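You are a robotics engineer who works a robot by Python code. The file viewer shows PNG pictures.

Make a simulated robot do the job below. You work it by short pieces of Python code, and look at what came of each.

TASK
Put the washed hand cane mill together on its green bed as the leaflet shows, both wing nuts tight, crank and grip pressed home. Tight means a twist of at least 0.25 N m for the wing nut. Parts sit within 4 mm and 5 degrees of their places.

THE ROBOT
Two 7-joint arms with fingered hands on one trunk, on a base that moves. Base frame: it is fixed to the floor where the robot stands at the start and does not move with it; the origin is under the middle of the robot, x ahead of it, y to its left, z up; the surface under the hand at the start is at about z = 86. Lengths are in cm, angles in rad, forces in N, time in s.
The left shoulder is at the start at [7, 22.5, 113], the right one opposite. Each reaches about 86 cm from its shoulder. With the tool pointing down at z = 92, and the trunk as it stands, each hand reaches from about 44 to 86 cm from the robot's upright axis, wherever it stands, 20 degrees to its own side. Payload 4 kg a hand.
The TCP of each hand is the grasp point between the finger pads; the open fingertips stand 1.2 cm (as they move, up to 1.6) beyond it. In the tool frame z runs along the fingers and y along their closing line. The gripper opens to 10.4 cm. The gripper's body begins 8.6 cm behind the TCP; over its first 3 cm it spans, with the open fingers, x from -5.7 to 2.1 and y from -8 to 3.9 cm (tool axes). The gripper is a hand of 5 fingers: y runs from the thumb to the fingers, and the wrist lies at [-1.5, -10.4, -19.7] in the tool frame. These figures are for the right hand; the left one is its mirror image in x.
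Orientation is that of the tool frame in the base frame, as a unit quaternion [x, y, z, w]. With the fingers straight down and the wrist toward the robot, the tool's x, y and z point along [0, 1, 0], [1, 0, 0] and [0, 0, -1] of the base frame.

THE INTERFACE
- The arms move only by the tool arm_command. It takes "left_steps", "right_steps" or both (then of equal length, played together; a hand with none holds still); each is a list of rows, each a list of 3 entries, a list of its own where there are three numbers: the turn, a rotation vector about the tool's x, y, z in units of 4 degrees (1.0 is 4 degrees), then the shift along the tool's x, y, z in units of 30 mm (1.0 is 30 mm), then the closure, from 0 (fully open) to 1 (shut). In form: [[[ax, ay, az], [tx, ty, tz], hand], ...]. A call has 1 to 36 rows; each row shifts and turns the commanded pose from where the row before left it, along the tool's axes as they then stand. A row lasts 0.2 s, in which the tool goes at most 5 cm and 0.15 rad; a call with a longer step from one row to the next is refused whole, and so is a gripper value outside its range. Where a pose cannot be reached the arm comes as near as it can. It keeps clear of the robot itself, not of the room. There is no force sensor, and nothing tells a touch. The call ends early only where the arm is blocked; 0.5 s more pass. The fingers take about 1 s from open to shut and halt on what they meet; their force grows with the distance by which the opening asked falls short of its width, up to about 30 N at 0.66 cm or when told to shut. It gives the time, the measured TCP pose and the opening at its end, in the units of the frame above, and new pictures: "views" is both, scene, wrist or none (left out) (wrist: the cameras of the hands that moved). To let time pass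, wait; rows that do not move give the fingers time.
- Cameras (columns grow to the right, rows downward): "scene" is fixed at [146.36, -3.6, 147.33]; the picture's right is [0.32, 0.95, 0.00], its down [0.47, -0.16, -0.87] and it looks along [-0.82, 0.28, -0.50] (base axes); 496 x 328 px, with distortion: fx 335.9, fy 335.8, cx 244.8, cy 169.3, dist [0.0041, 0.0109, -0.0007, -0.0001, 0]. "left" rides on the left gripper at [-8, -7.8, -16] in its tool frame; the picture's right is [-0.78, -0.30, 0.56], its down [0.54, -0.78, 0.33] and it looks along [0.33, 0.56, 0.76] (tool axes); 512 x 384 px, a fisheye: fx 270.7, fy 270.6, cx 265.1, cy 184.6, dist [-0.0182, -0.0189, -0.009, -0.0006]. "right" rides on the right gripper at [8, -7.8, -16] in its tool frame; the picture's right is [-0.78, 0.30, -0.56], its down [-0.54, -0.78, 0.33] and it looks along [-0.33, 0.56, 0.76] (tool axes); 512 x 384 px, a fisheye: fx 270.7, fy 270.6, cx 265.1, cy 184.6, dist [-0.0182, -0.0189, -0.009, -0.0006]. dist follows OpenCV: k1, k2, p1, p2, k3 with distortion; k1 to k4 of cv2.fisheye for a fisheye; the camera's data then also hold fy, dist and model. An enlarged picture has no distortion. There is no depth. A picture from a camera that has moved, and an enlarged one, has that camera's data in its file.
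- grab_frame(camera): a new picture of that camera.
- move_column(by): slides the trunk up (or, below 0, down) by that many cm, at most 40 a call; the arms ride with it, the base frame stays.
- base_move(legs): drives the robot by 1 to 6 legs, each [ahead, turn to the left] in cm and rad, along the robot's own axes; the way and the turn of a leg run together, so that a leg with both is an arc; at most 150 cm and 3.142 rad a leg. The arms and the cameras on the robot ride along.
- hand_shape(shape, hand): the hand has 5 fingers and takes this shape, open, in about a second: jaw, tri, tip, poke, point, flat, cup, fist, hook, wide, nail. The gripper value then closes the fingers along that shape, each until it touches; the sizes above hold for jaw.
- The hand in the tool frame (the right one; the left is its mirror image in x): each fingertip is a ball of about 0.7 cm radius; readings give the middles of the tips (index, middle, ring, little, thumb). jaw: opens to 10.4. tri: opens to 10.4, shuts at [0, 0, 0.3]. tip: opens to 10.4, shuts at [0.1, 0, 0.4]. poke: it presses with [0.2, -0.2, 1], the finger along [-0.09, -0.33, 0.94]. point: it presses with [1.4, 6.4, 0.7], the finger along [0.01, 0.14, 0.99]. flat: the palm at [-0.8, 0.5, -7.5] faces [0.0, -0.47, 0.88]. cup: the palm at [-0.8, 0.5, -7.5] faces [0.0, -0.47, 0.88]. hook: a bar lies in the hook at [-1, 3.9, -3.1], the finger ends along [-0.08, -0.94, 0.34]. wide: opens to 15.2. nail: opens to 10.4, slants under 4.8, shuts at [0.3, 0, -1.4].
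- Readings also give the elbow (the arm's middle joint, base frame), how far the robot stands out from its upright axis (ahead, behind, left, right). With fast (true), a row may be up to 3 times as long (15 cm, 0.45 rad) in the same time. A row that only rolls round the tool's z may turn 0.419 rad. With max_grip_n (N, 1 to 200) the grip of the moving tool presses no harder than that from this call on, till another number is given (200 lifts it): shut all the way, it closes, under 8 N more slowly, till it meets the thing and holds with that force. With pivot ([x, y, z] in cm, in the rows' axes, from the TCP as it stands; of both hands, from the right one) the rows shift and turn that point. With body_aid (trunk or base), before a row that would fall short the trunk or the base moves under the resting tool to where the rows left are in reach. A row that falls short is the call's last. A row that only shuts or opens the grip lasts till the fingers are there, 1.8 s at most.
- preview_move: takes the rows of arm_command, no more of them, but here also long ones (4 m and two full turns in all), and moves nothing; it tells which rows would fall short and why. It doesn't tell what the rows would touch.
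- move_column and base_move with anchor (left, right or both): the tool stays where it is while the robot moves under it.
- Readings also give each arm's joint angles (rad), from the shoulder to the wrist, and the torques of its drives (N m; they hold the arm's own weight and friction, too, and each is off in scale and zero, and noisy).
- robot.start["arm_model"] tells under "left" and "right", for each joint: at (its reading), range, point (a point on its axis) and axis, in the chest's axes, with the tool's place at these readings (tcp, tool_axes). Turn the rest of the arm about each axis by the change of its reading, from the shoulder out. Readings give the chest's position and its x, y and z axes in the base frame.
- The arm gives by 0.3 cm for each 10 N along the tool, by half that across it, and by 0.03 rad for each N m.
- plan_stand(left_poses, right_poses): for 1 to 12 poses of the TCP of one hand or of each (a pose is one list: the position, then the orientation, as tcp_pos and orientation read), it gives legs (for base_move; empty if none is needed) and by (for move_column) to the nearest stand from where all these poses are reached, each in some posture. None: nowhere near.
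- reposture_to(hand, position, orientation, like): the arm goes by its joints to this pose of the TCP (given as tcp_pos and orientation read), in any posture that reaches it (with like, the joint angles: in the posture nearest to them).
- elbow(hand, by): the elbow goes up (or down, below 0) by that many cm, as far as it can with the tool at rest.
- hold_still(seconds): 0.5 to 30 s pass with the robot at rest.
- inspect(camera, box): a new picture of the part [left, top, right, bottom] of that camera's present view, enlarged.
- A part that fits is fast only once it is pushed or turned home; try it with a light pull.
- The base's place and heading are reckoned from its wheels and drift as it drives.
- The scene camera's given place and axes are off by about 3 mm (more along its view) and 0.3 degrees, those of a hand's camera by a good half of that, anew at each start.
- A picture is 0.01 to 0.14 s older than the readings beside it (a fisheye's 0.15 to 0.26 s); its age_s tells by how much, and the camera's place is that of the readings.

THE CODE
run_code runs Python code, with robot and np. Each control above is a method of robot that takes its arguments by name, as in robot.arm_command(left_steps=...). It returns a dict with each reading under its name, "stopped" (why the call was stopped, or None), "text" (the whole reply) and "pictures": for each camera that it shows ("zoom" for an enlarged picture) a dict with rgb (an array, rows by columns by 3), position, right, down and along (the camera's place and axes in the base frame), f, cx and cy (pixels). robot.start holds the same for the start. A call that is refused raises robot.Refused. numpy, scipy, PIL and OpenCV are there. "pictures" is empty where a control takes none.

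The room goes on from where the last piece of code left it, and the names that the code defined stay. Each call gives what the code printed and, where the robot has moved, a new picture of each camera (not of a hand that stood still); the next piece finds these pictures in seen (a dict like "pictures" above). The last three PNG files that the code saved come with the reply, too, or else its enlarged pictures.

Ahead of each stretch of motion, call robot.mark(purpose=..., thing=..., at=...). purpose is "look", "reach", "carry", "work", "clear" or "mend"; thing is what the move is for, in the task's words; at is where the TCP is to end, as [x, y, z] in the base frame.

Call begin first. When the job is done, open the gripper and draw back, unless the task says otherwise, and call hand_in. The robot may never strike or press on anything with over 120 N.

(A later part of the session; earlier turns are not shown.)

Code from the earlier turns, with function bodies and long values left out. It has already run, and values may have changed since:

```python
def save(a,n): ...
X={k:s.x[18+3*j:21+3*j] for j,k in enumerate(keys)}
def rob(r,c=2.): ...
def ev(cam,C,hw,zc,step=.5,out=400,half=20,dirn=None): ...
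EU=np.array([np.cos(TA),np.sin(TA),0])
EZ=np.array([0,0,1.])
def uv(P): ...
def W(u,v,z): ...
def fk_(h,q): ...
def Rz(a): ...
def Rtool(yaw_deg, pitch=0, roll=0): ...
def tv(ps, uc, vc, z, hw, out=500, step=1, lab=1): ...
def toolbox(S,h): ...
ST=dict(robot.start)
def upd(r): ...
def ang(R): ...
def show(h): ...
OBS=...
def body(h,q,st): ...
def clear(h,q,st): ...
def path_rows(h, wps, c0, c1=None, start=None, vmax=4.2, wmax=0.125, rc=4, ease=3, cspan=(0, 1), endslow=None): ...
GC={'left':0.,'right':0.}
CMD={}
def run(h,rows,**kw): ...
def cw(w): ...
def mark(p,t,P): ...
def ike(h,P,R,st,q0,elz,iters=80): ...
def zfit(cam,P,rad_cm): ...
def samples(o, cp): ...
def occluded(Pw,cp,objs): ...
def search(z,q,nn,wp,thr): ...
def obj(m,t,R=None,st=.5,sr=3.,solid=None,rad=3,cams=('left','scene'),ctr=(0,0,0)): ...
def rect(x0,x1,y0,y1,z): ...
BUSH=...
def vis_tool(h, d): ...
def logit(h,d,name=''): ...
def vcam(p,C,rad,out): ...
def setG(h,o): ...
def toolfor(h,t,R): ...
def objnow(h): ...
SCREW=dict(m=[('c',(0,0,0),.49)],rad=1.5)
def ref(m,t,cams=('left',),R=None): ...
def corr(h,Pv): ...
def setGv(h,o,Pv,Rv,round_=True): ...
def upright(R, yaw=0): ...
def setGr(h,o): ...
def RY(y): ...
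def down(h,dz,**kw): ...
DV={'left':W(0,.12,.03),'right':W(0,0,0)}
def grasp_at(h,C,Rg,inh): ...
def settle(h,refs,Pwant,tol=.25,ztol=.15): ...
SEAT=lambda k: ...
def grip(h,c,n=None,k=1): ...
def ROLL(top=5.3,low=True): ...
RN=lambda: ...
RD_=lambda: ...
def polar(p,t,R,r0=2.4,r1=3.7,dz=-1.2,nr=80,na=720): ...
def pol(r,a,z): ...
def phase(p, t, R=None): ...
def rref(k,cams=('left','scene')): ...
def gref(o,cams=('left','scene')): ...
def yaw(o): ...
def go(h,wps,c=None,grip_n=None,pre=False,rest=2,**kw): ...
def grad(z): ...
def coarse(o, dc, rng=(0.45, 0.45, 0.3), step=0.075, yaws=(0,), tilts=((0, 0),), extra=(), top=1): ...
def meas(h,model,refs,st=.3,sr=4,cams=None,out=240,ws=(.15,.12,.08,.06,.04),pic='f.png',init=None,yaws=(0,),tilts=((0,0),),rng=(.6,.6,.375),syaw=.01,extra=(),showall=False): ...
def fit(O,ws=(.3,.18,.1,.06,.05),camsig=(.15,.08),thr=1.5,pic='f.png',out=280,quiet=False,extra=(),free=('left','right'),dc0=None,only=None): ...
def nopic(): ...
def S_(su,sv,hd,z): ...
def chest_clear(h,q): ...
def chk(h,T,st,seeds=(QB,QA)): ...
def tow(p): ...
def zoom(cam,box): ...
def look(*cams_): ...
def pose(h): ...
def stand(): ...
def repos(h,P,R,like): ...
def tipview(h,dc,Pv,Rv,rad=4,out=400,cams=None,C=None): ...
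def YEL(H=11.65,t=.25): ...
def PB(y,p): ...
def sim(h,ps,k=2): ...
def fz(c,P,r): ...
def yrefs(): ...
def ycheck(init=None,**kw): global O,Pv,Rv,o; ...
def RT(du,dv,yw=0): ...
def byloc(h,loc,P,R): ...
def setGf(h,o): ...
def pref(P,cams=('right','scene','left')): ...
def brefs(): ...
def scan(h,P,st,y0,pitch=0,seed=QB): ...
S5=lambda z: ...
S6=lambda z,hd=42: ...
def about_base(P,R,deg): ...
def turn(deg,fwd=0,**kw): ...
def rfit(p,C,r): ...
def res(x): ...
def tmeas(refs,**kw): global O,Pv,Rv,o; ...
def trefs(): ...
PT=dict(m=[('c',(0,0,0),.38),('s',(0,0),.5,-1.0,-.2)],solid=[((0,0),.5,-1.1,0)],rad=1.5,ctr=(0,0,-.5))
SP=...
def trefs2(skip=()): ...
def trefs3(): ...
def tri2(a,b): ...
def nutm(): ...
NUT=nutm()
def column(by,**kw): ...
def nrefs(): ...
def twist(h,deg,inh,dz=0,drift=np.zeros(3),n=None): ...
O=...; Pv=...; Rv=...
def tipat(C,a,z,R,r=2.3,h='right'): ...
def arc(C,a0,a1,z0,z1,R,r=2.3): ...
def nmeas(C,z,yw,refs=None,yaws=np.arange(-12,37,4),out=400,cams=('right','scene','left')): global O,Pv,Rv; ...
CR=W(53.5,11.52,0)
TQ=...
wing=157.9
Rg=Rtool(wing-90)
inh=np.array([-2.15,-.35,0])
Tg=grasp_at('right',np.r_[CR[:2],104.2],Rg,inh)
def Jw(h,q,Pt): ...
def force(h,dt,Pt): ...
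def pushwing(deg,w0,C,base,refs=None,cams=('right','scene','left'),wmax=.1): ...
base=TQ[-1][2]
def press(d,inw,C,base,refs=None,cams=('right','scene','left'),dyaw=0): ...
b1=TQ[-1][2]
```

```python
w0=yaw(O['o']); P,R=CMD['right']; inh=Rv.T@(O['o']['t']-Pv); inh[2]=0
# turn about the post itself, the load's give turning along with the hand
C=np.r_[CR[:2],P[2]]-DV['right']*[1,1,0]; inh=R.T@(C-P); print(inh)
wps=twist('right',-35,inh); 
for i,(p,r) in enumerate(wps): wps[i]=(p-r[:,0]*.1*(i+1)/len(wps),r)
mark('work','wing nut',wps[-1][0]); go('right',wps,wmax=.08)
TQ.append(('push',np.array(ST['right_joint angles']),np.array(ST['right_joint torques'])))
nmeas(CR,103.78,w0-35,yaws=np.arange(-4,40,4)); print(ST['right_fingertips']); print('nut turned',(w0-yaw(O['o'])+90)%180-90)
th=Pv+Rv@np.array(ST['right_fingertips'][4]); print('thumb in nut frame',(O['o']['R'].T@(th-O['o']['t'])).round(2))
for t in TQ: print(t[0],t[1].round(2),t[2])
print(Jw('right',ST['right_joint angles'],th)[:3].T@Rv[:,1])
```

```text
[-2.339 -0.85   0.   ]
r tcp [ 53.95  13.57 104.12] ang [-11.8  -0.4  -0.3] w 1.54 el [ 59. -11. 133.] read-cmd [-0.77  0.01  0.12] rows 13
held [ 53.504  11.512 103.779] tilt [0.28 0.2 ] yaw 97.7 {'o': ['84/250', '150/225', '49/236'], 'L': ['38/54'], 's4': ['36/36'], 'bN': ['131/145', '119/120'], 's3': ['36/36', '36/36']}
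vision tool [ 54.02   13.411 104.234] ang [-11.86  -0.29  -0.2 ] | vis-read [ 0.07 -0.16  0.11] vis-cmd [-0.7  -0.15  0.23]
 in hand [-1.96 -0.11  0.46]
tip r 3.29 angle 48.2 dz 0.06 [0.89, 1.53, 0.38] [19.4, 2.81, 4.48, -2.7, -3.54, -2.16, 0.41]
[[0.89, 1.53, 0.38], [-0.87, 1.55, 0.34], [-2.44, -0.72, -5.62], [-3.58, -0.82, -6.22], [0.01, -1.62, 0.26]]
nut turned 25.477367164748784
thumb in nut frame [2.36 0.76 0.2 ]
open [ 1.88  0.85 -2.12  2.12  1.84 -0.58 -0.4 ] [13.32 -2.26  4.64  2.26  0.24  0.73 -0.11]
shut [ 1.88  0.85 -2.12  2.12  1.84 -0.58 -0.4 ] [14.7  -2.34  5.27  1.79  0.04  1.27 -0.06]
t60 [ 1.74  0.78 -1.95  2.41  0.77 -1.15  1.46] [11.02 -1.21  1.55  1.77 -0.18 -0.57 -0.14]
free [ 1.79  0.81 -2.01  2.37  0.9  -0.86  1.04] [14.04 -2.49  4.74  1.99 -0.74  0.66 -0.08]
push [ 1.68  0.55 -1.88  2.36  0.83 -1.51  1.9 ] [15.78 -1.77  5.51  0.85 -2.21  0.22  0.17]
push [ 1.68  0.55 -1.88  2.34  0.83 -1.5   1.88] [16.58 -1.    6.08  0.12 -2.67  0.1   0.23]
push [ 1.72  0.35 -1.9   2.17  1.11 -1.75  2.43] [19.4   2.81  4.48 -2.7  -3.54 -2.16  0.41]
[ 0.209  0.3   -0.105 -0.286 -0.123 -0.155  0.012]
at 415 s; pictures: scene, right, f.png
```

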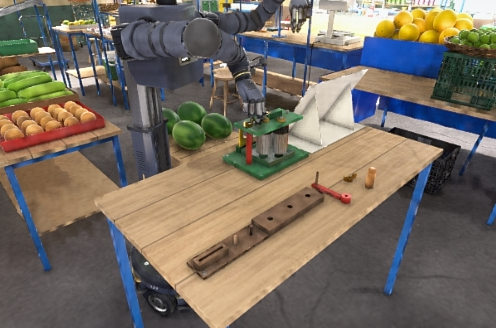

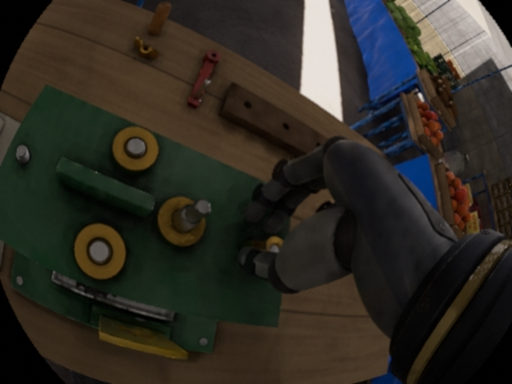

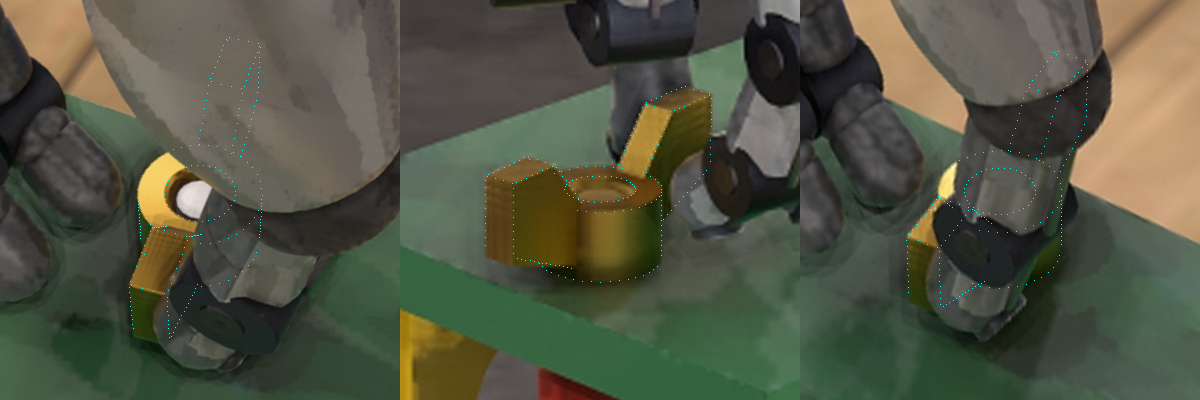

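```python
for b in([15.23,0.25,4.0,1.28,-0.59,-0.46,-0.1],[14.01,-1.55,3.3,2.47,-0.26,-0.26,-0.16],[15.12,0.6,2.64,1.18,-0.49,-0.95,-0.09]):
    F,res=force('right',TQ[-1][2]-np.array(b),th); print('force',(Rv.T@F).round(1),'res',res.round(2),'twist Nm',(np.cross(th-O['o']['t'],F)[2]/100).round(2))
```

```text
force [ 5.  12.8 -3.1] res [-0.29 -0.53 -0.35  0.57 -0.34 -0.21  0.09] twist Nm -0.33
force [ 5.8 15.5 -4.7] res [-0.28  0.56  0.01  0.31 -0.11 -0.01  0.07] twist Nm -0.39
force [ 6.5 10.9 -4.8] res [-0.56 -0.08 -0.04  0.4  -0.31 -0.14  0.02] twist Nm -0.31
at 415 s; pictures: none, as the robot has not moved
```

```python
w0=yaw(O['o']); P,R=CMD['right']; C=np.r_[CR[:2],P[2]]-DV['right']*[1,1,0]; inh=R.T@(C-P); print(inh)
wps=twist('right',-18,inh); 
for i,(p,r) in enumerate(wps): wps[i]=(p+r[:,1]*.08*(i+1)/len(wps),r)
mark('work','wing nut',wps[-1][0]); go('right',wps,wmax=.08)
TQ.append(('push',np.array(ST['right_joint angles']),np.array(ST['right_joint torques'])))
nmeas(CR,103.78,w0-18,yaws=np.arange(-4,20,4)); print(ST['right_fingertips']); print('nut turned',(w0-yaw(O['o'])+90)%180-90)
th=Pv+Rv@np.array(ST['right_fingertips'][4]); print('thumb in nut frame',(O['o']['R'].T@(th-O['o']['t'])).round(2))
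for b in([13.79, -0.8, 3.0, 2.62, 0.39, -0.43, -0.17],[14.01,-1.55,3.3,2.47,-0.26,-0.26,-0.16],[15.12,0.6,2.64,1.18,-0.49,-0.95,-0.09]):
    F,res=force('right',TQ[-1][2]-np.array(b),th); print('force',(Rv.T@F).round(1),'res',res.round(2),'twist Nm',(np.cross(th-O['o']['t'],F)[2]/100).round(2))
```

```text
[-2.239 -0.85   0.   ]
r tcp [ 54.41  13.22 104.11] ang [-29.7  -0.3   0. ] w 1.46 el [ 59.  -9. 136.] read-cmd [-0.94  0.2   0.11] rows 9
held [ 53.502  11.514 103.784] tilt [-0.02 -0.18] yaw 86.7 {'o': ['84/252', '116/234', '106/242'], 'L': ['32/54'], 's4': ['36/36'], 'bN': ['130/145', '137/140'], 's3': ['36/36', '25/36']}
vision tool [ 54.375  13.027 104.264] ang [-29.77  -0.15   0.08] | vis-read [-0.03 -0.19  0.15] vis-cmd [-0.97  0.01  0.26]
 in hand [-1.75 -0.    0.48]
tip r 3.05 angle 30.0 dz 0.09 [0.89, 1.53, 0.38] [19.77, 4.54, 1.33, -2.98, -3.04, -3.2, 0.45]
[[0.89, 1.53, 0.38], [-0.87, 1.55, 0.34], [-2.44, -0.72, -5.62], [-3.58, -0.82, -6.22], [-0.08, -1.81, 0.37]]
nut turned 10.984031066566857
thumb in nut frame [2.3  0.87 0.11]
force [ 8.3 18.2 -3.4] res [ 0.28 -0.12 -0.23  0.27 -0.16  0.03 -0.  ] twist Nm -0.45
force [ 6.4 18.6 -3.5] res [ 0.33  0.41 -0.08  0.02  0.16  0.1   0.07] twist Nm -0.43
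force [ 6.1 14.  -3. ] res [ 0.19 -0.29 -0.23  0.29 -0.08 -0.04  0.07] twist Nm -0.34
at 417 s; pictures: scene, right, f.png
```

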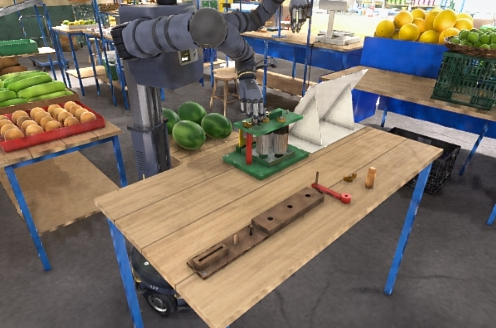

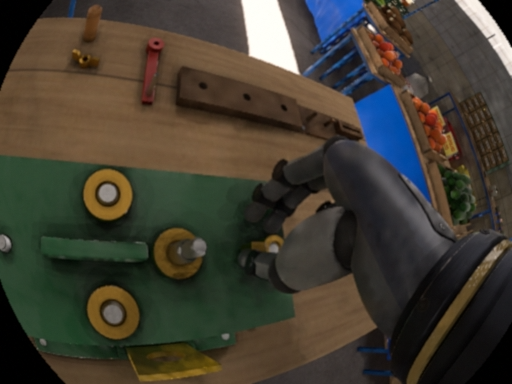

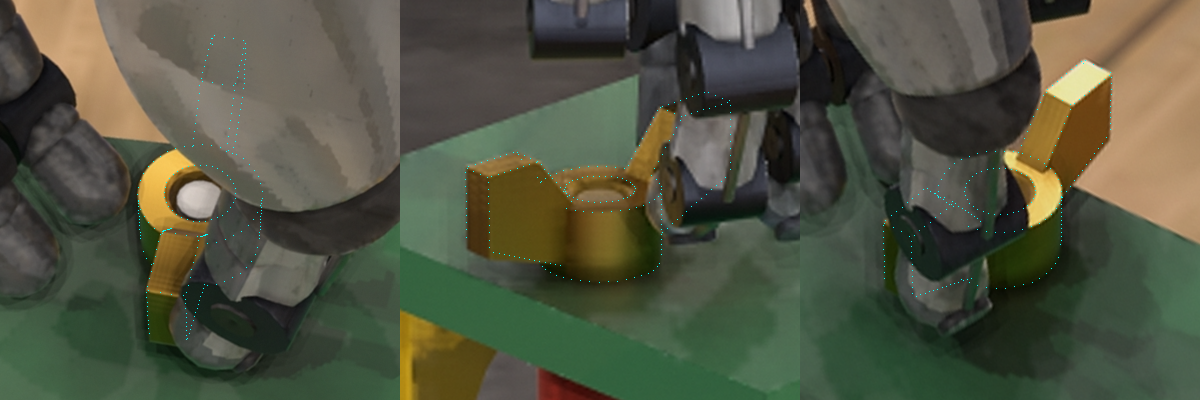

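```python
P,R=CMD['right']; e=O['o']['R'][:,0]*np.sign((th-O['o']['t'])@O['o']['R'][:,0]); n=np.cross(e,EZ); tl=TQ[-1][2]
T=P-1.15*n+.15*e
mark('clear','wing nut',T+[0,0,6])
go('right',[(T,R)],c=cw(2.4),vmax=.8)
TQ.append(('free',np.array(ST['right_joint angles']),np.array(ST['right_joint torques'])))
F,res=force('right',tl-TQ[-1][2],th); print('force was',(Rv.T@F).round(1),'res',res.round(2),'twist Nm',(np.cross(th-O['o']['t'],F)[2]/100).round(2))
nmeas(CR,103.78,86.7,yaws=(-4,0,4,8))
P,R=CMD['right']
go('right',[(P+[0,0,7.5],R)],rest=0)
Tn=grasp_at('right',X['n1'],Rtool(-28),(0,0,-.1))
mark('reach','wing nut',Tn)
turn(20)
look('left','scene','right')
save(ev('scene',W(53.5,21.5,102),14,100,step=1,out=900,half=45),'a.png')
save(zfit('left',W(53.5,21.5,102),16)['rgb'],'b.png')
```

```text
r tcp [ 53.99  13.26 104.14] ang [-30.2   0.    0. ] w 2.17 el [ 59.  -8. 135.] read-cmd [-0.22  0.03  0.14] rows 6
force was [ 2.8 11.8  2.4] res [ 0.01 -0.42 -0.07 -0.02  0.01 -0.06  0.02] twist Nm -0.25
held [ 53.498  11.518 103.787] tilt [-0.1  -0.33] yaw 86.7 {'o': ['105/251', '113/234', '93/242'], 'L': ['29/54'], 's4': ['36/36'], 'bN': ['130/145', '116/118'], 's3': ['36/36', '36/36']}
vision tool [ 53.99   13.199 104.207] ang [-30.08  -0.01   0.02] | vis-read [ 0.   -0.06  0.07] vis-cmd [-0.22 -0.04  0.21]
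 in hand [-1.7   0.42  0.42]
tip r 3.02 angle 30.7 dz -0.02 [0.93, 1.89, 0.44] [18.16, 1.42, 4.01, -0.05, -1.72, -1.4, 0.17]
r tcp [ 54.26  13.28 111.87] ang [-30.3   0.2   0.1] w 2.51 el [ 56.  -9. 143.] read-cmd [0.05 0.05 0.37] rows 5
stand [ 11.981   4.375 129.41 ] 42.2 tcp [ 48.798  27.175 111.72 ] [-10.4   0.    0.2] read-cmd [-0.03 -0.02  0.22] None
at 422 s; pictures: scene, right, left, f.png, a.png, b.png
```

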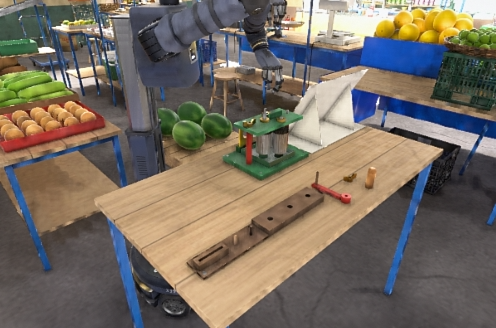

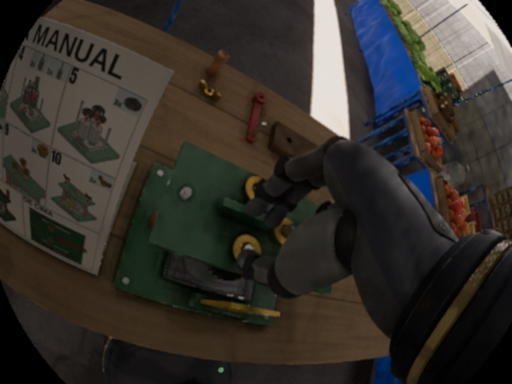

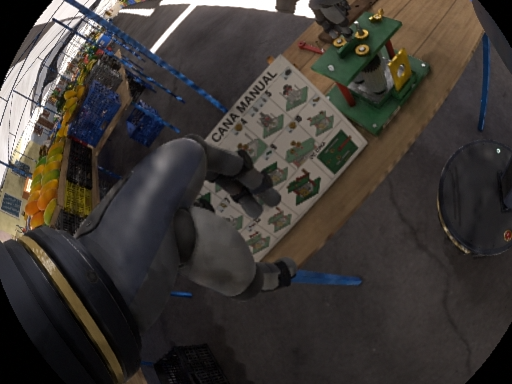

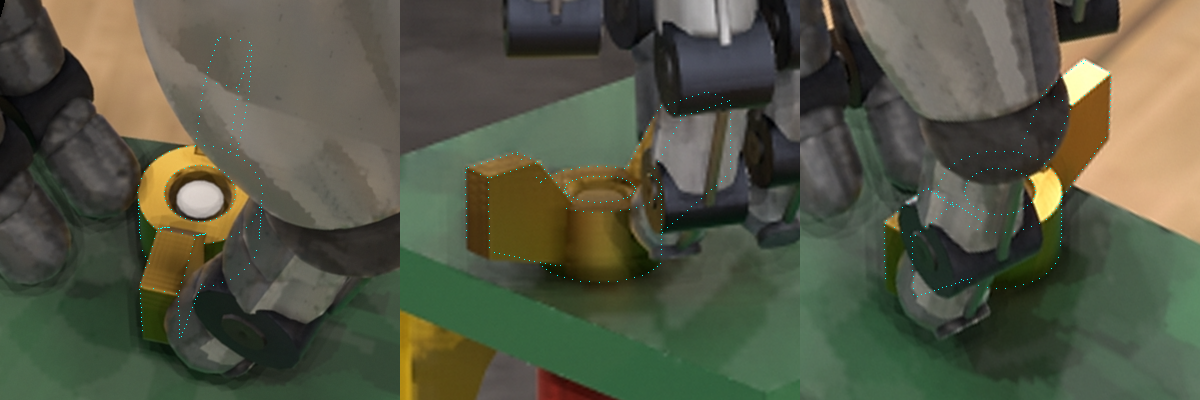

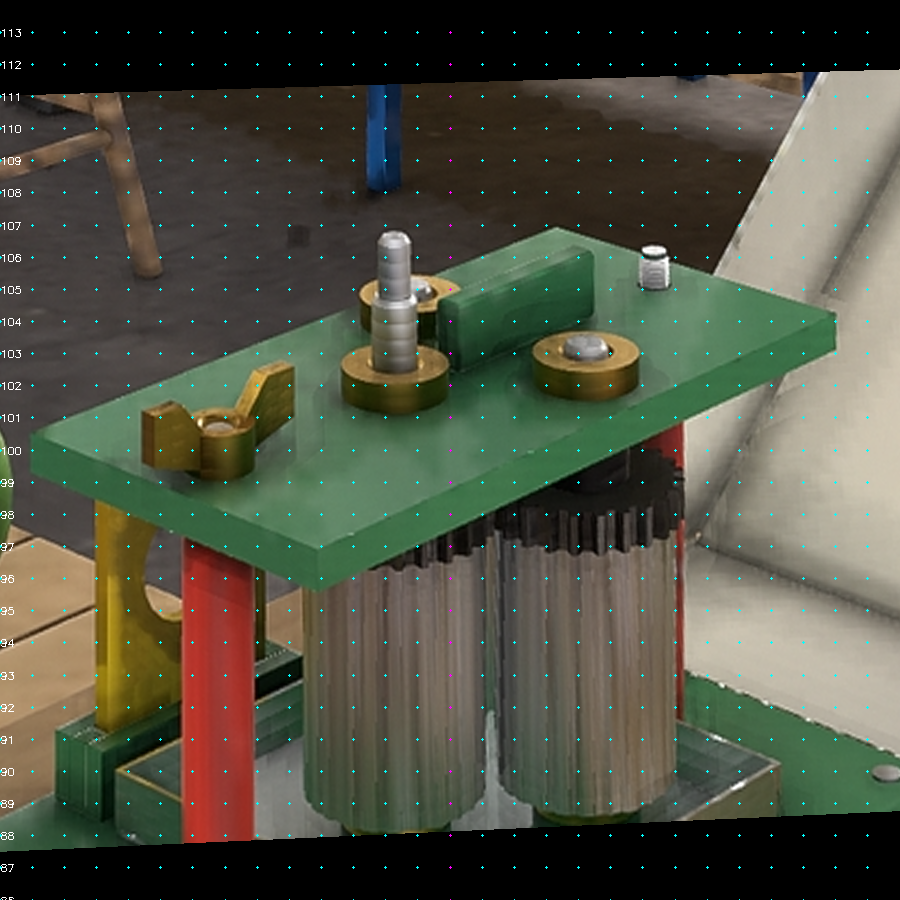

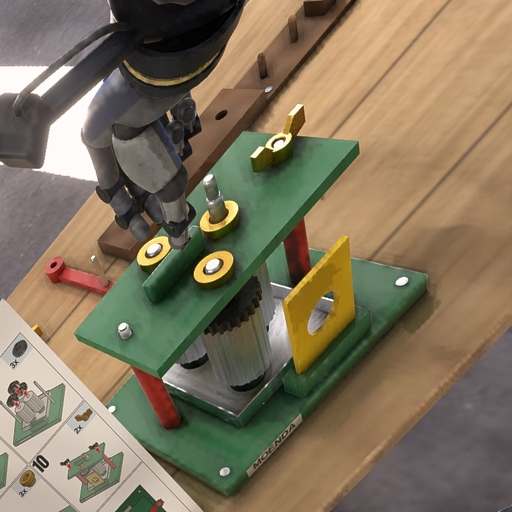

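```python
print(ST['right_joint torques'],np.round(ST['right_joint angles'],2))
GRIP=dict(m=[('c',(0,0,0),1.15),('s',(0,0),1.3,-7.2,-.4),('c',(0,0,-7.4),1.25,'near')],solid=[((0,0),1.3,-7.5,0)],rad=4.8,ctr=(0,0,-3.7))
O={'nR':obj(NUT,W(53.5,11.515,103.78),RY(86.7),st=.05,sr=(.3,.3,5),cams=('left','scene')),'L':ref(PT,SP['L'],('left','right')),'s4':ref(SCREW,X['s4'],('left','right')),'s1':ref(SCREW,X['s1'],('right',)),'s3':ref(SCREW,X['s3'],('left',)),'bN':ref(BUSH,W(49.87,23.61,103.4),('left',)),'n1':ref(NUT,X['n1'],('right',),RY(75.25)),
 'g':obj(GRIP,W(90.1,32.1,93.6),st=.4,sr=.1,cams=('right','scene'))}
dc=fit(O,ws=(.5,.35,.2,.1,.06,.04),camsig=(.4,.3),out=330,only=['nR','g','n1','L'])
logit('right',dc['right']); logit('left',dc['left'])
```

```text
[15.21, 0.05, 3.66, 1.08, -0.42, -0.54, -0.12] [ 2.02  0.26 -1.92  2.08  1.54 -1.74  2.64]
nR [ 53.529  11.498 103.767] tilt [-0.2  -0.01] yaw 87.26 {'left': '193/240', 'scene': '167/233'}
L {'left': '36/54', 'right': '54/54'} s4 {'left': '36/36', 'right': '36/36'} s1 {'right': '36/36'} s3 {'left': '36/36'} bN {'left': '135/146'} n1 {'right': '161/243'} g [90.305 32.097 93.465] tilt [ 0.08 -0.05] yaw 0.0 {'right': '67/148', 'scene': '63/148'}
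 cam left [ 0.17 -0.38 -0.12] [-0.01  0.44 -0.25]
 cam right [ 0.06  0.08 -0.16] [-0.03  0.08 -0.18]
vision tool [ 48.663  27.221 111.834] ang [-10.22   0.06   0.02] | vis-read [-0.14  0.05  0.11] vis-cmd [-0.17  0.02  0.33]
vision tool [ 19.845  57.898 129.023] ang [-17.39   0.65  -0.21] | vis-read [-0.3   0.34  0.12] vis-cmd [-0.57  0.1   0.04]
at 422 s; pictures: f.png
```

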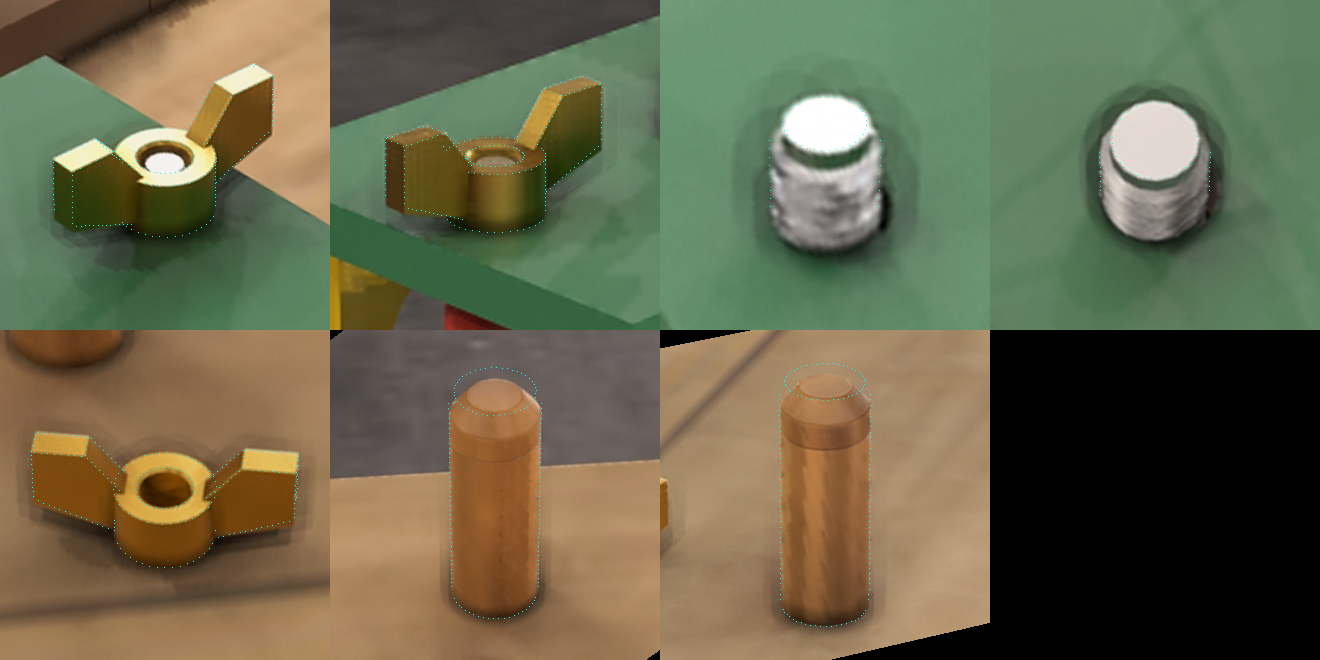

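```python
X['g']=W(90.3,32.1,93.35); OBS['grip']=((90.3,32.1),93.4,1.3)
DV['right']=W(0,.05,.25)-W(0,0,0)
Rg=Rtool(-27); Tn=grasp_at('right',X['n1'],Rg,(0,0,-.1)); P,R=CMD['right']
wps=[(W(66,27,111),Rtool(-20)),(Tn+[0,0,11]-2*EU,Rg),(Tn+[0,0,3.8]-.4*EU,Rg)]
ps=go('right',wps,c=cw(3.2),pre=True); sim('right',ps)
mark('reach','wing nut',Tn)
go('right',wps,c=cw(3.2),cspan=(0,.5),endslow=.6)
O,Pv,Rv=meas('right',NUT,{},init=(X['n1'],RY(75.25)),st=.01,sr=.3,cams=('right','scene'),out=400,rng=(.45,.45,.3))
print(ST['right_fingertips'],'grip in hand',(Rv.T@(X['g']-Pv)).round(2))
save(zfit('scene',W(86,31,93),9)['rgb'],'a.png')
```

```text
16 every row is in reach
min margin (np.float64(0.28), np.int64(6), array([ 50.,  27., 111.])) min clearance ('grip', np.float64(7.4), array([83., 31., 91.])) end q [ 1.41  0.25 -2.04  0.7   1.19 -1.25  1.89] el [ 60.   9. 123.]
r tcp [83.14 30.7  91.31] ang [-27.2   0.1   0.3] w 3.28 el [ 60.   9. 124.] read-cmd [-0.13 -0.08  0.46] rows 17
held [83.625 30.927 87.398] tilt [0.1  0.07] yaw 75.3 {'o': ['203/257', '167/232']}
vision tool [83.092 30.775 91.456] ang [-27.07   0.14   0.18] | vis-read [-0.04  0.08  0.15] vis-cmd [-0.17 -0.    0.61]
 in hand [0.36 0.4  4.06]
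[[0.87, 2.21, 0.4], [-0.9, 2.29, 0.42], [-2.44, -0.72, -5.62], [-3.58, -0.82, -6.22], [0.01, -2.25, 0.33]] grip in hand [ 4.47  5.82 -1.87]
at 426 s; pictures: scene, right, f.png, a.png
```

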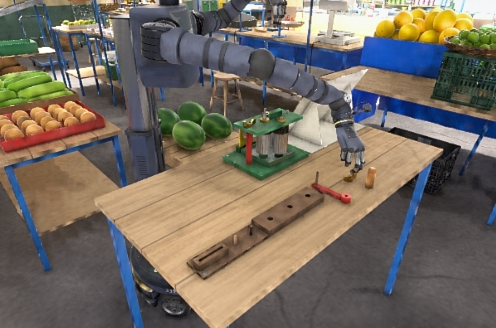

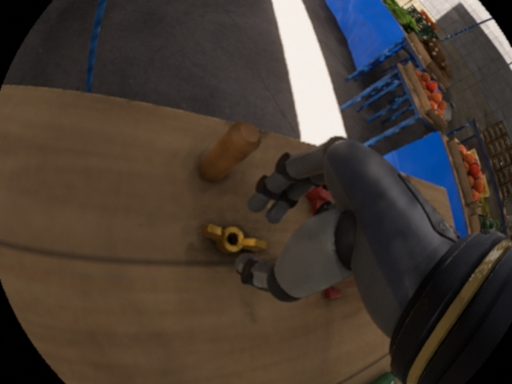

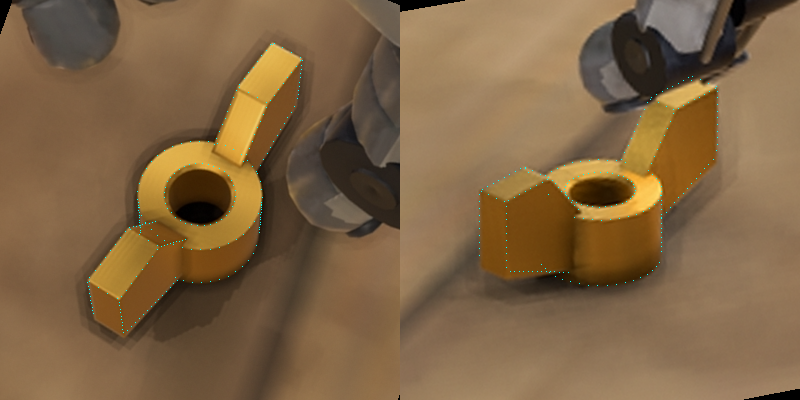

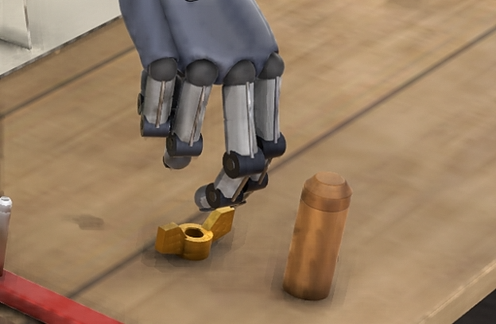

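```python
P,R=CMD['right']; d=Rv.T@(O['o']['t']-Pv)-np.array([0.03,0,-.1])
T=P+R@d
go('right',[(T+[0,0,1.5],R),(T,R)],c=cw(3.2),vmax=2,endslow=.6)
O,Pv,Rv=meas('right',NUT,{},init=(X['n1'],RY(75.25)),st=.01,sr=.3,cams=('right','scene'),out=400,rng=(.3,.3,.15))
print(ST['right_fingertips'])
```

```text
r tcp [83.68 30.88 86.95] ang [-27.2   0.1   0.3] w 3.29 el [ 58.  11. 120.] read-cmd [-0.09 -0.01  0.26] rows 8
held [83.597 30.866 87.333] tilt [0.11 0.01] yaw 75.2 {'o': ['167/251', '148/233']}
vision tool [83.676 30.891 86.964] ang [-27.31   0.23   0.19] | vis-read [-0.    0.01  0.01] vis-cmd [-0.09 -0.    0.27]
 in hand [-0.06 -0.06 -0.37]
[[0.87, 2.21, 0.4], [-0.9, 2.29, 0.42], [-2.44, -0.72, -5.62], [-3.58, -0.82, -6.22], [0.01, -2.25, 0.33]]
at 427 s; pictures: scene, right, f.png
```

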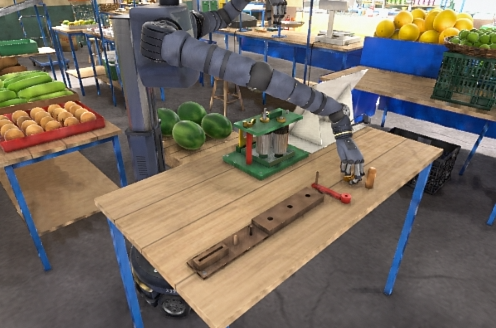

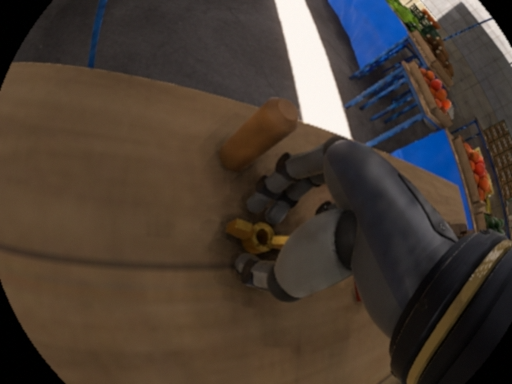

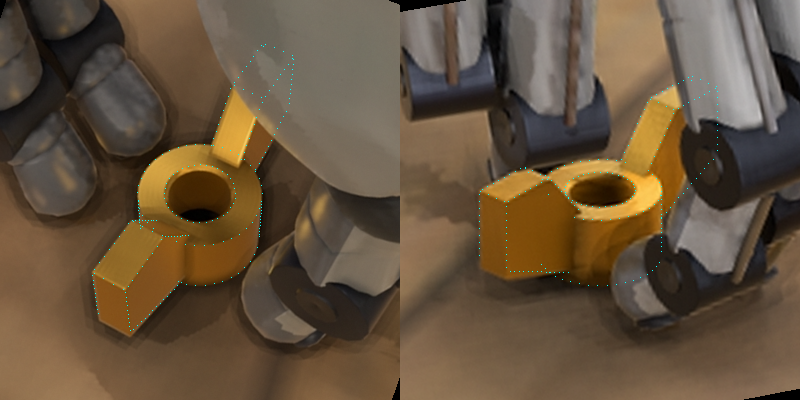

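```python
P,R=CMD['right']
go('right',[(P+[0,0,.18],R)],c=cw(2.7),rest=0)
grip('right',1,10,k=2)
O,Pv,Rv=meas('right',NUT,{},init=(X['n1'],RY(75.25)),st=.2,sr=3,syaw=5,cams=('right','scene'),out=400,rng=(.3,.3,.15),yaws=(-6,-3,0,3,6),pic='g.png')
setGf('right',O['o']); inh=Rv.T@(O['o']['t']-Pv)
DV['right']=W(.1,.05,.25)-W(0,0,0)
Rp=Rtool(70); Tp=grasp_at('right',SP['L']+[0,0,1.3+.5],Rp,inh)
P,R=CMD['right']
wps=[(P+[0,0,9]-1*EU,R),(W(68,28,110),Rtool(25)),(Tp+[0,0,4],Rp),(Tp,Rp)]
ps=go('right',wps,pre=True,wmax=.14); sim('right',ps)
mark('carry','wing nut',Tp)
go('right',wps,endslow=.6,wmax=.14)
def lrefs(): return {'s4':ref(SCREW,X['s4'],('left','right')),'s3':ref(SCREW,X['s3'],('left',)),'bN':ref(BUSH,W(49.87,23.61,103.4),('left','right')),'nR':ref(NUT,W(53.505,11.512,103.78),('left',),RY(86.9))}
O,Pv,Rv=meas('right',NUT,lrefs(),cams=('right','scene','left'),showall=True,syaw=5,yaws=(-6,-3,0,3,6),tilts=[(0,0),(4,0),(-4,0),(0,4),(0,-4)],out=300)
print(ST['right_fingertips'])
```

```text
r tcp [83.71 30.89 86.99] ang [-27.4   0.1   0.3] w 2.53 el [ 58.  11. 120.] read-cmd [-0.07 -0.    0.12] rows 1
r grip w 1.92 tips [[0.84, 1.38, 0.26], [-0.76, 1.65, 0.3], [0.13, -1.28, 0.21]] read-cmd [-0.12  0.05  0.39]
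held [83.896 30.826 87.386] tilt [ 0.56 -0.03] yaw 70.0 {'o': ['147/250', '108/235']}
vision tool [83.687 30.935 87.301] ang [-27.4   -0.     0.29] | vis-read [ 0.03 -0.01  0.04] vis-cmd [-0.08  0.04  0.43]
 in hand [-0.    0.24 -0.09]
20 every row is in reach
min margin (np.float64(0.38), np.int64(4), array([ 53.,  31., 108.])) min clearance ('grip', np.float64(5.6), array([84., 31., 88.])) end q [ 1.72  0.74 -1.9   2.13  0.95 -0.97  1.15] el [ 65.  -6. 132.]
r tcp [ 53.19  31.3  105.41] ang [69.8  0.1  0.3] w 1.53 el [ 64.  -5. 136.] read-cmd [-0.18  0.06  0.34] rows 21
held [ 53.658  31.477 105.462] tilt [0.28 1.31] yaw 162.7 {'o': ['136/250', '127/219', '149/240'], 's4': ['36/36', '36/36'], 's3': ['36/36'], 'bN': ['135/146', '144/146'], 'nR': ['182/240']}
vision tool [ 53.208  31.202 105.61 ] ang [69.77  0.2   0.33] | vis-read [ 0.02 -0.1   0.2 ] vis-cmd [-0.16 -0.04  0.54]
 in hand [-0.33  0.41  0.15]
[[0.97, 1.2, 0.4], [-0.86, 1.57, 0.39], [-2.5, -0.52, -6.63], [-3.72, -0.5, -7.04], [0.26, -1.26, 0.25]]
at 433 s; pictures: scene, right, g.png, f.png
```

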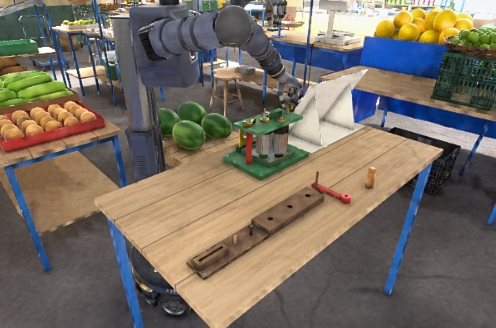

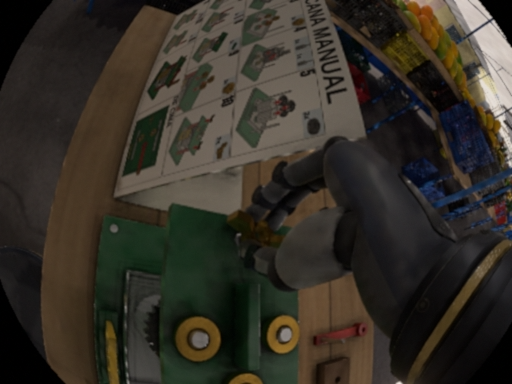

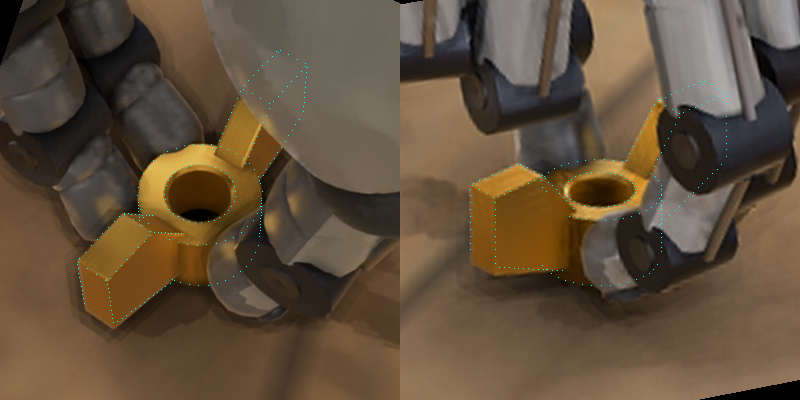

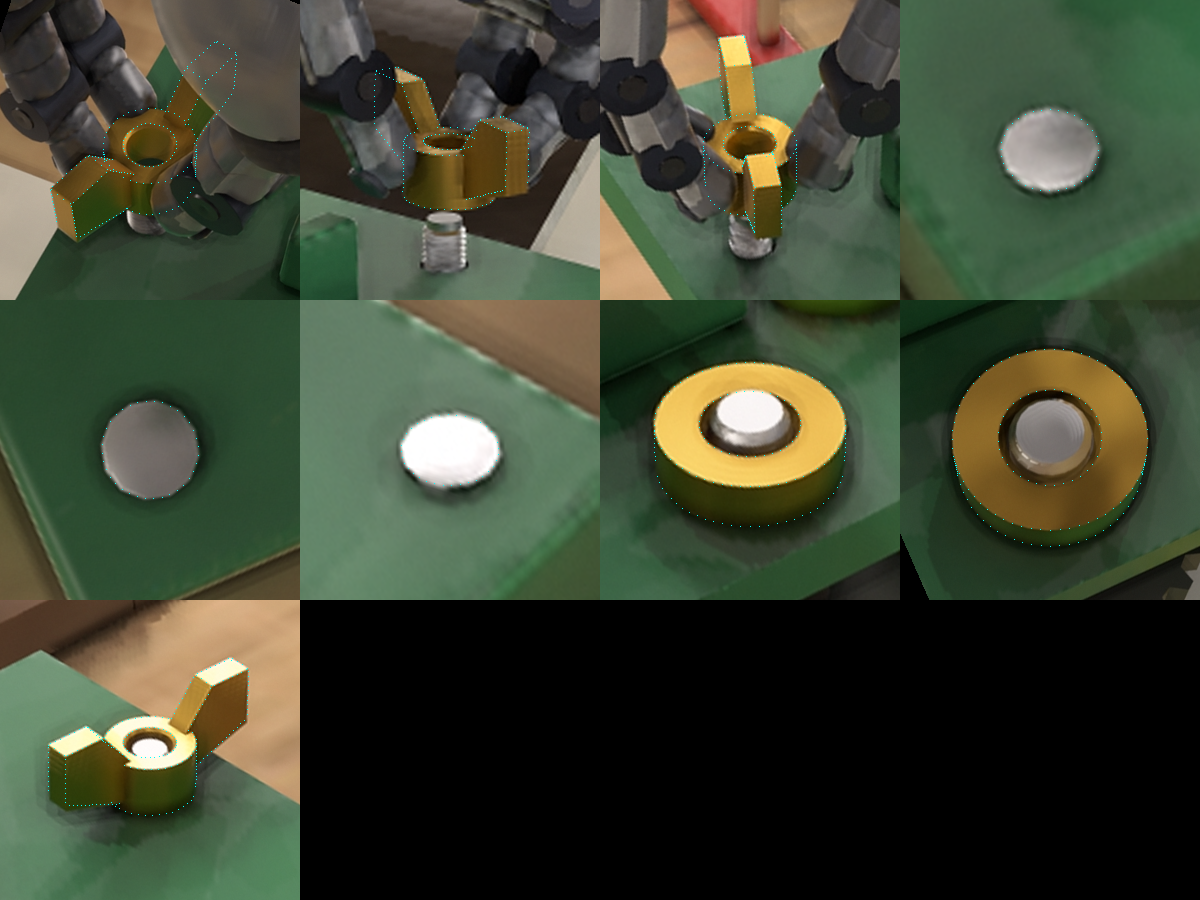

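```python
o=O['o']; setGf('right',o); Ro=RY(yaw(o))
wps=[toolfor('right',W(53.53,31.5,z),Ro) for z in(105.1,104.42)]
mark('carry','wing nut',wps[-1][0])
go('right',wps,vmax=.3,rc=.1)
O,Pv,Rv=meas('right',NUT,lrefs(),cams=('right','scene','left'),syaw=5,out=400,rng=(.3,.3,.6),tilts=[(0,0),(4,0),(-4,0),(0,4),(0,-4)])
print(ST['right_fingertips'],ST['right_joint torques'])
```

```text
r tcp [ 53.21  31.47 104.21] ang [69.7  0.3  1.3] w 1.66 el [ 65.  -5. 135.] read-cmd [-0.03  0.2   0.19] rows 8
held [ 53.531  31.504 104.402] tilt [-0.16 -0.23] yaw 161.5 {'o': ['132/251', '126/219', '151/240'], 's4': ['36/36', '36/36'], 's3': ['36/36'], 'bN': ['134/146', '144/145'], 'nR': ['181/240']}
vision tool [ 53.387  31.426 104.321] ang [69.63  0.34  1.31] | vis-read [ 0.18 -0.04  0.11] vis-cmd [0.14 0.16 0.3 ]
 in hand [-0.11  0.12 -0.08]
[[0.74, 1.31, 0.34], [-0.89, 1.48, 0.33], [-2.5, -0.52, -6.63], [-3.72, -0.5, -7.04], [0.06, -1.39, 0.18]] [15.66, -1.85, 5.08, 1.27, -0.84, 0.13, -0.11]
at 435 s; pictures: scene, right, f.png
```

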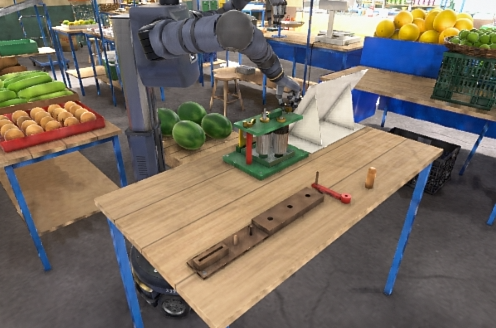

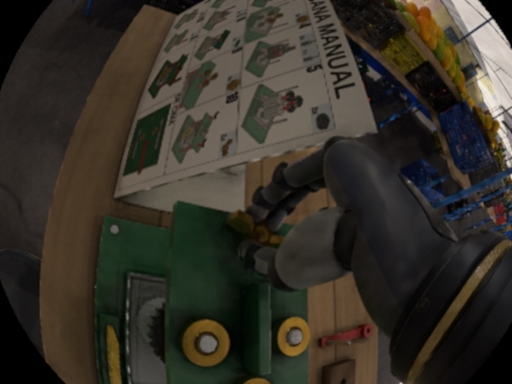

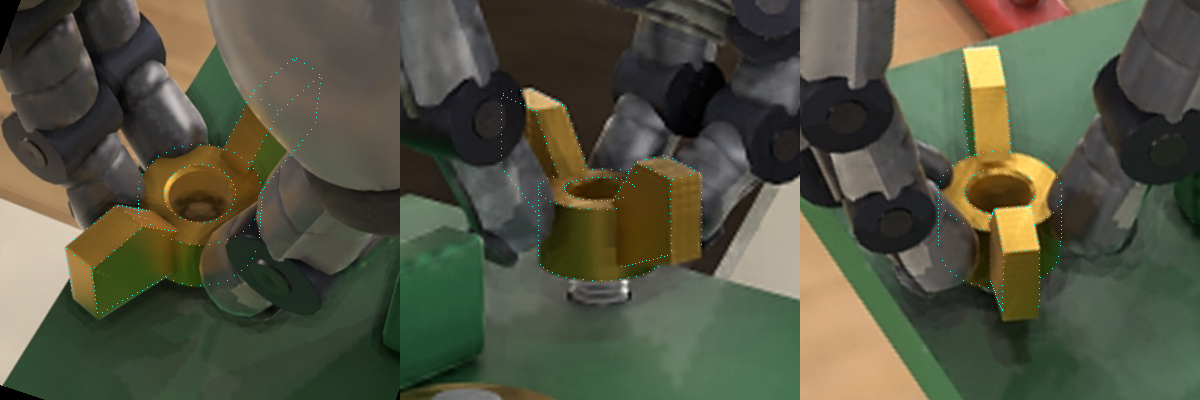

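```python
CL=W(53.53,31.505,0); w0=yaw(O['o'])
P,R=CMD['right']; C=np.r_[CL[:2],P[2]]-(W(.05,.1,0)-W(0,0,0)); inh=R.T@(C-P); print(inh)
wps=twist('right',-105,inh,dz=-.06); wps=[(p-[0,0,.06],r) for p,r in wps]
ps=go('right',wps,pre=True,wmax=.14); sim('right',ps)
mark('work','wing nut',wps[-1][0])
go('right',wps,wmax=.14)
nmeas(CL,104.35,w0-105,refs=lrefs(),yaws=np.arange(-4,28,4)); print(ST['right_fingertips'])
```

```text
[-0.177  0.207  0.004]
18 every row is in reach
min margin (np.float64(0.02), np.int64(6), array([ 53.,  32., 104.])) min clearance ('leaf', np.float64(4.7), array([ 53.,  32., 104.])) end q [ 1.6   0.2  -1.79  1.66  1.35 -1.99  2.77] el [ 59.  11. 130.]
r tcp [ 53.32  31.68 104.2 ] ang [-35.4   1.6  -0.5] w 1.67 el [ 59.  11. 134.] read-cmd [-0.1   0.02  0.3 ] rows 18
held [ 53.533  31.494 104.345] tilt [ 0.47 -0.05] yaw 72.0 {'o': ['145/249', '77/236', '104/244'], 's4': ['36/36', '36/36'], 's3': ['36/36'], 'bN': ['134/146', '13/145'], 'nR': ['185/240']}
vision tool [ 53.4    31.566 104.184] ang [-35.3    1.48  -0.31] | vis-read [ 0.08 -0.12 -0.02] vis-cmd [-0.01 -0.1   0.28]
 in hand [ 0.02  0.15 -0.16]
tip r 1.51 angle -2.2 dz -0.51 [0.84, 1.41, 0.39] [17.53, -0.79, 4.04, 0.96, -0.79, -0.36, 0.01]
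[[0.84, 1.41, 0.39], [-0.86, 1.59, 0.35], [-2.5, -0.52, -6.63], [-3.72, -0.5, -7.04], [-0.02, -1.4, 0.17]]
at 439 s; pictures: scene, right, f.png
```

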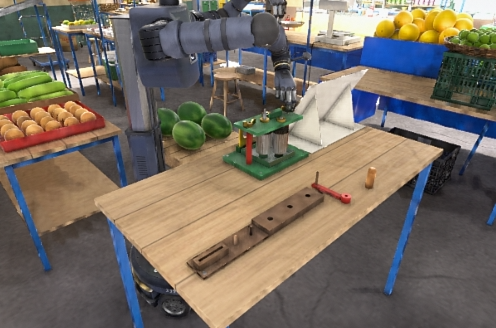

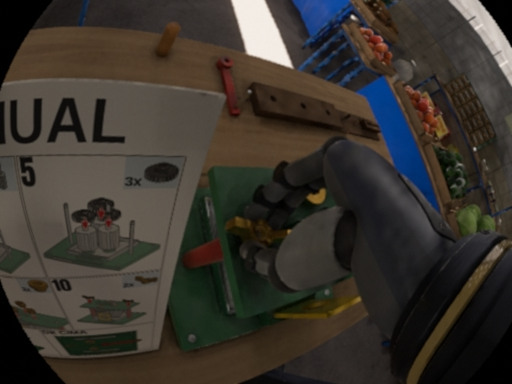

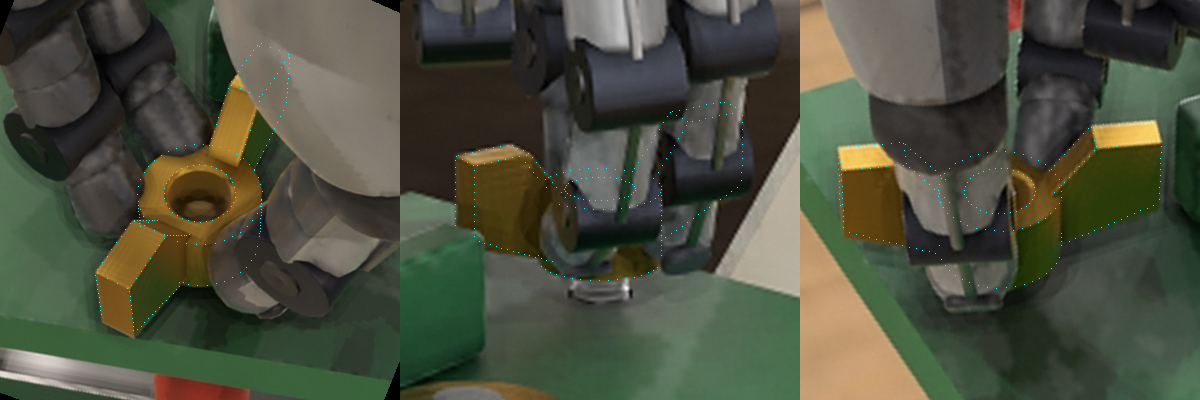

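```python
P,R=CMD['right']
mark('work','wing nut',P+[0,0,4])
grip('right',cw(3.2),k=1)
go('right',[(P+[0,0,2.8],R),(P+[0,0,4],Rtool(-22))],rest=0)
upd(robot.hand_shape(shape='poke',hand='right')); GC['right']=0
nmeas(CL,104.35,72,refs=lrefs(),yaws=np.arange(-12,13,4)); wL=yaw(O['o']); zL=O['o']['t'][2]
DV['right']=W(0,0,.28)-W(0,0,0); Rs=Rtool(30)
a0=wL+180+58; a1=wL+180+24-1080
wps=[tipat(CL,a0,106.6,Rs,2.2),tipat(CL,a0,104.55,Rs,2.2)]+arc(CL,a0,a1,104.55,104.1,Rs,2.2)
rows,ps=path_rows('right',wps,0,start=CMD['right'],vmax=1.1,wmax=.14,rc=.8); print(len(rows)); sim('right',ps)
print([ (uv(p).round(1),ang(r).round(0)[0]) for p,r in ps[:14]])
```

```text
r grip w 3.2 tips [[0.77, 2.32, 0.34], [-0.9, 2.31, 0.42], [-0.01, -2.35, 0.29]] read-cmd [-0.03  0.27  0.19]
r tcp [ 53.37  31.79 108.17] ang [-22.4   0.3   0.1] w 3.21 el [ 59.   9. 137.] read-cmd [-0.05  0.13  0.27] rows 6
held [ 53.523  31.498 104.359] tilt [ 0.12 -0.14] yaw 71.8 {'o': ['199/254', '168/236', '190/244'], 's4': ['36/36', '36/36'], 's3': ['36/36'], 'bN': ['132/146', '135/145'], 'nR': ['192/240']}
vision tool [ 53.314  31.644 108.291] ang [-22.54   0.39   0.08] | vis-read [-0.03 -0.16  0.12] vis-cmd [-0.1  -0.02  0.39]
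 in hand [-0.07  0.23  3.93]
tip r 0.27 angle 49.5 dz 3.50 [0.2, 0.33, 0.43] [16.94, -0.46, 3.82, 1.3, -0.33, -0.58, -0.12]
50
min margin (np.float64(0.24), np.int64(6), array([ 53.,  32., 108.])) min clearance ('leaf', np.float64(4.3), array([ 55.,  33., 104.])) end q [ 1.64  0.59 -1.83  2.17  0.86 -1.53  1.88] el [ 64.  -1. 131.]
[(array([ 53.5,  31.6, 107.9]), np.float64(-20.0)), (array([ 53.6,  31.4, 107.7]), np.float64(-15.0)), (array([ 53.8,  31.1, 107.6]), np.float64(-8.0)), (array([ 54. ,  30.7, 107.4]), np.float64(0.0)), (array([ 54.2,  30.4, 107.2]), np.float64(8.0)), (array([ 54.4,  30.1, 107. ]), np.float64(16.0)), (array([ 54.6,  29.7, 106.9]), np.float64(24.0)), (array([ 54.7,  29.5, 106.4]), np.float64(30.0)), (array([ 54.8,  29.5, 105.4]), np.float64(30.0)), (array([ 54.4,  29.3, 104.7]), np.float64(30.0)), (array([ 53.4,  29. , 104.7]), np.float64(30.0)), (array([ 52.3,  29.2, 104.7]), np.float64(30.0)), (array([ 51.5,  30. , 104.6]), np.float64(30.0)), (array([ 51.2,  31. , 104.6]), np.float64(30.0))]
at 443 s; pictures: scene, right, f.png
```

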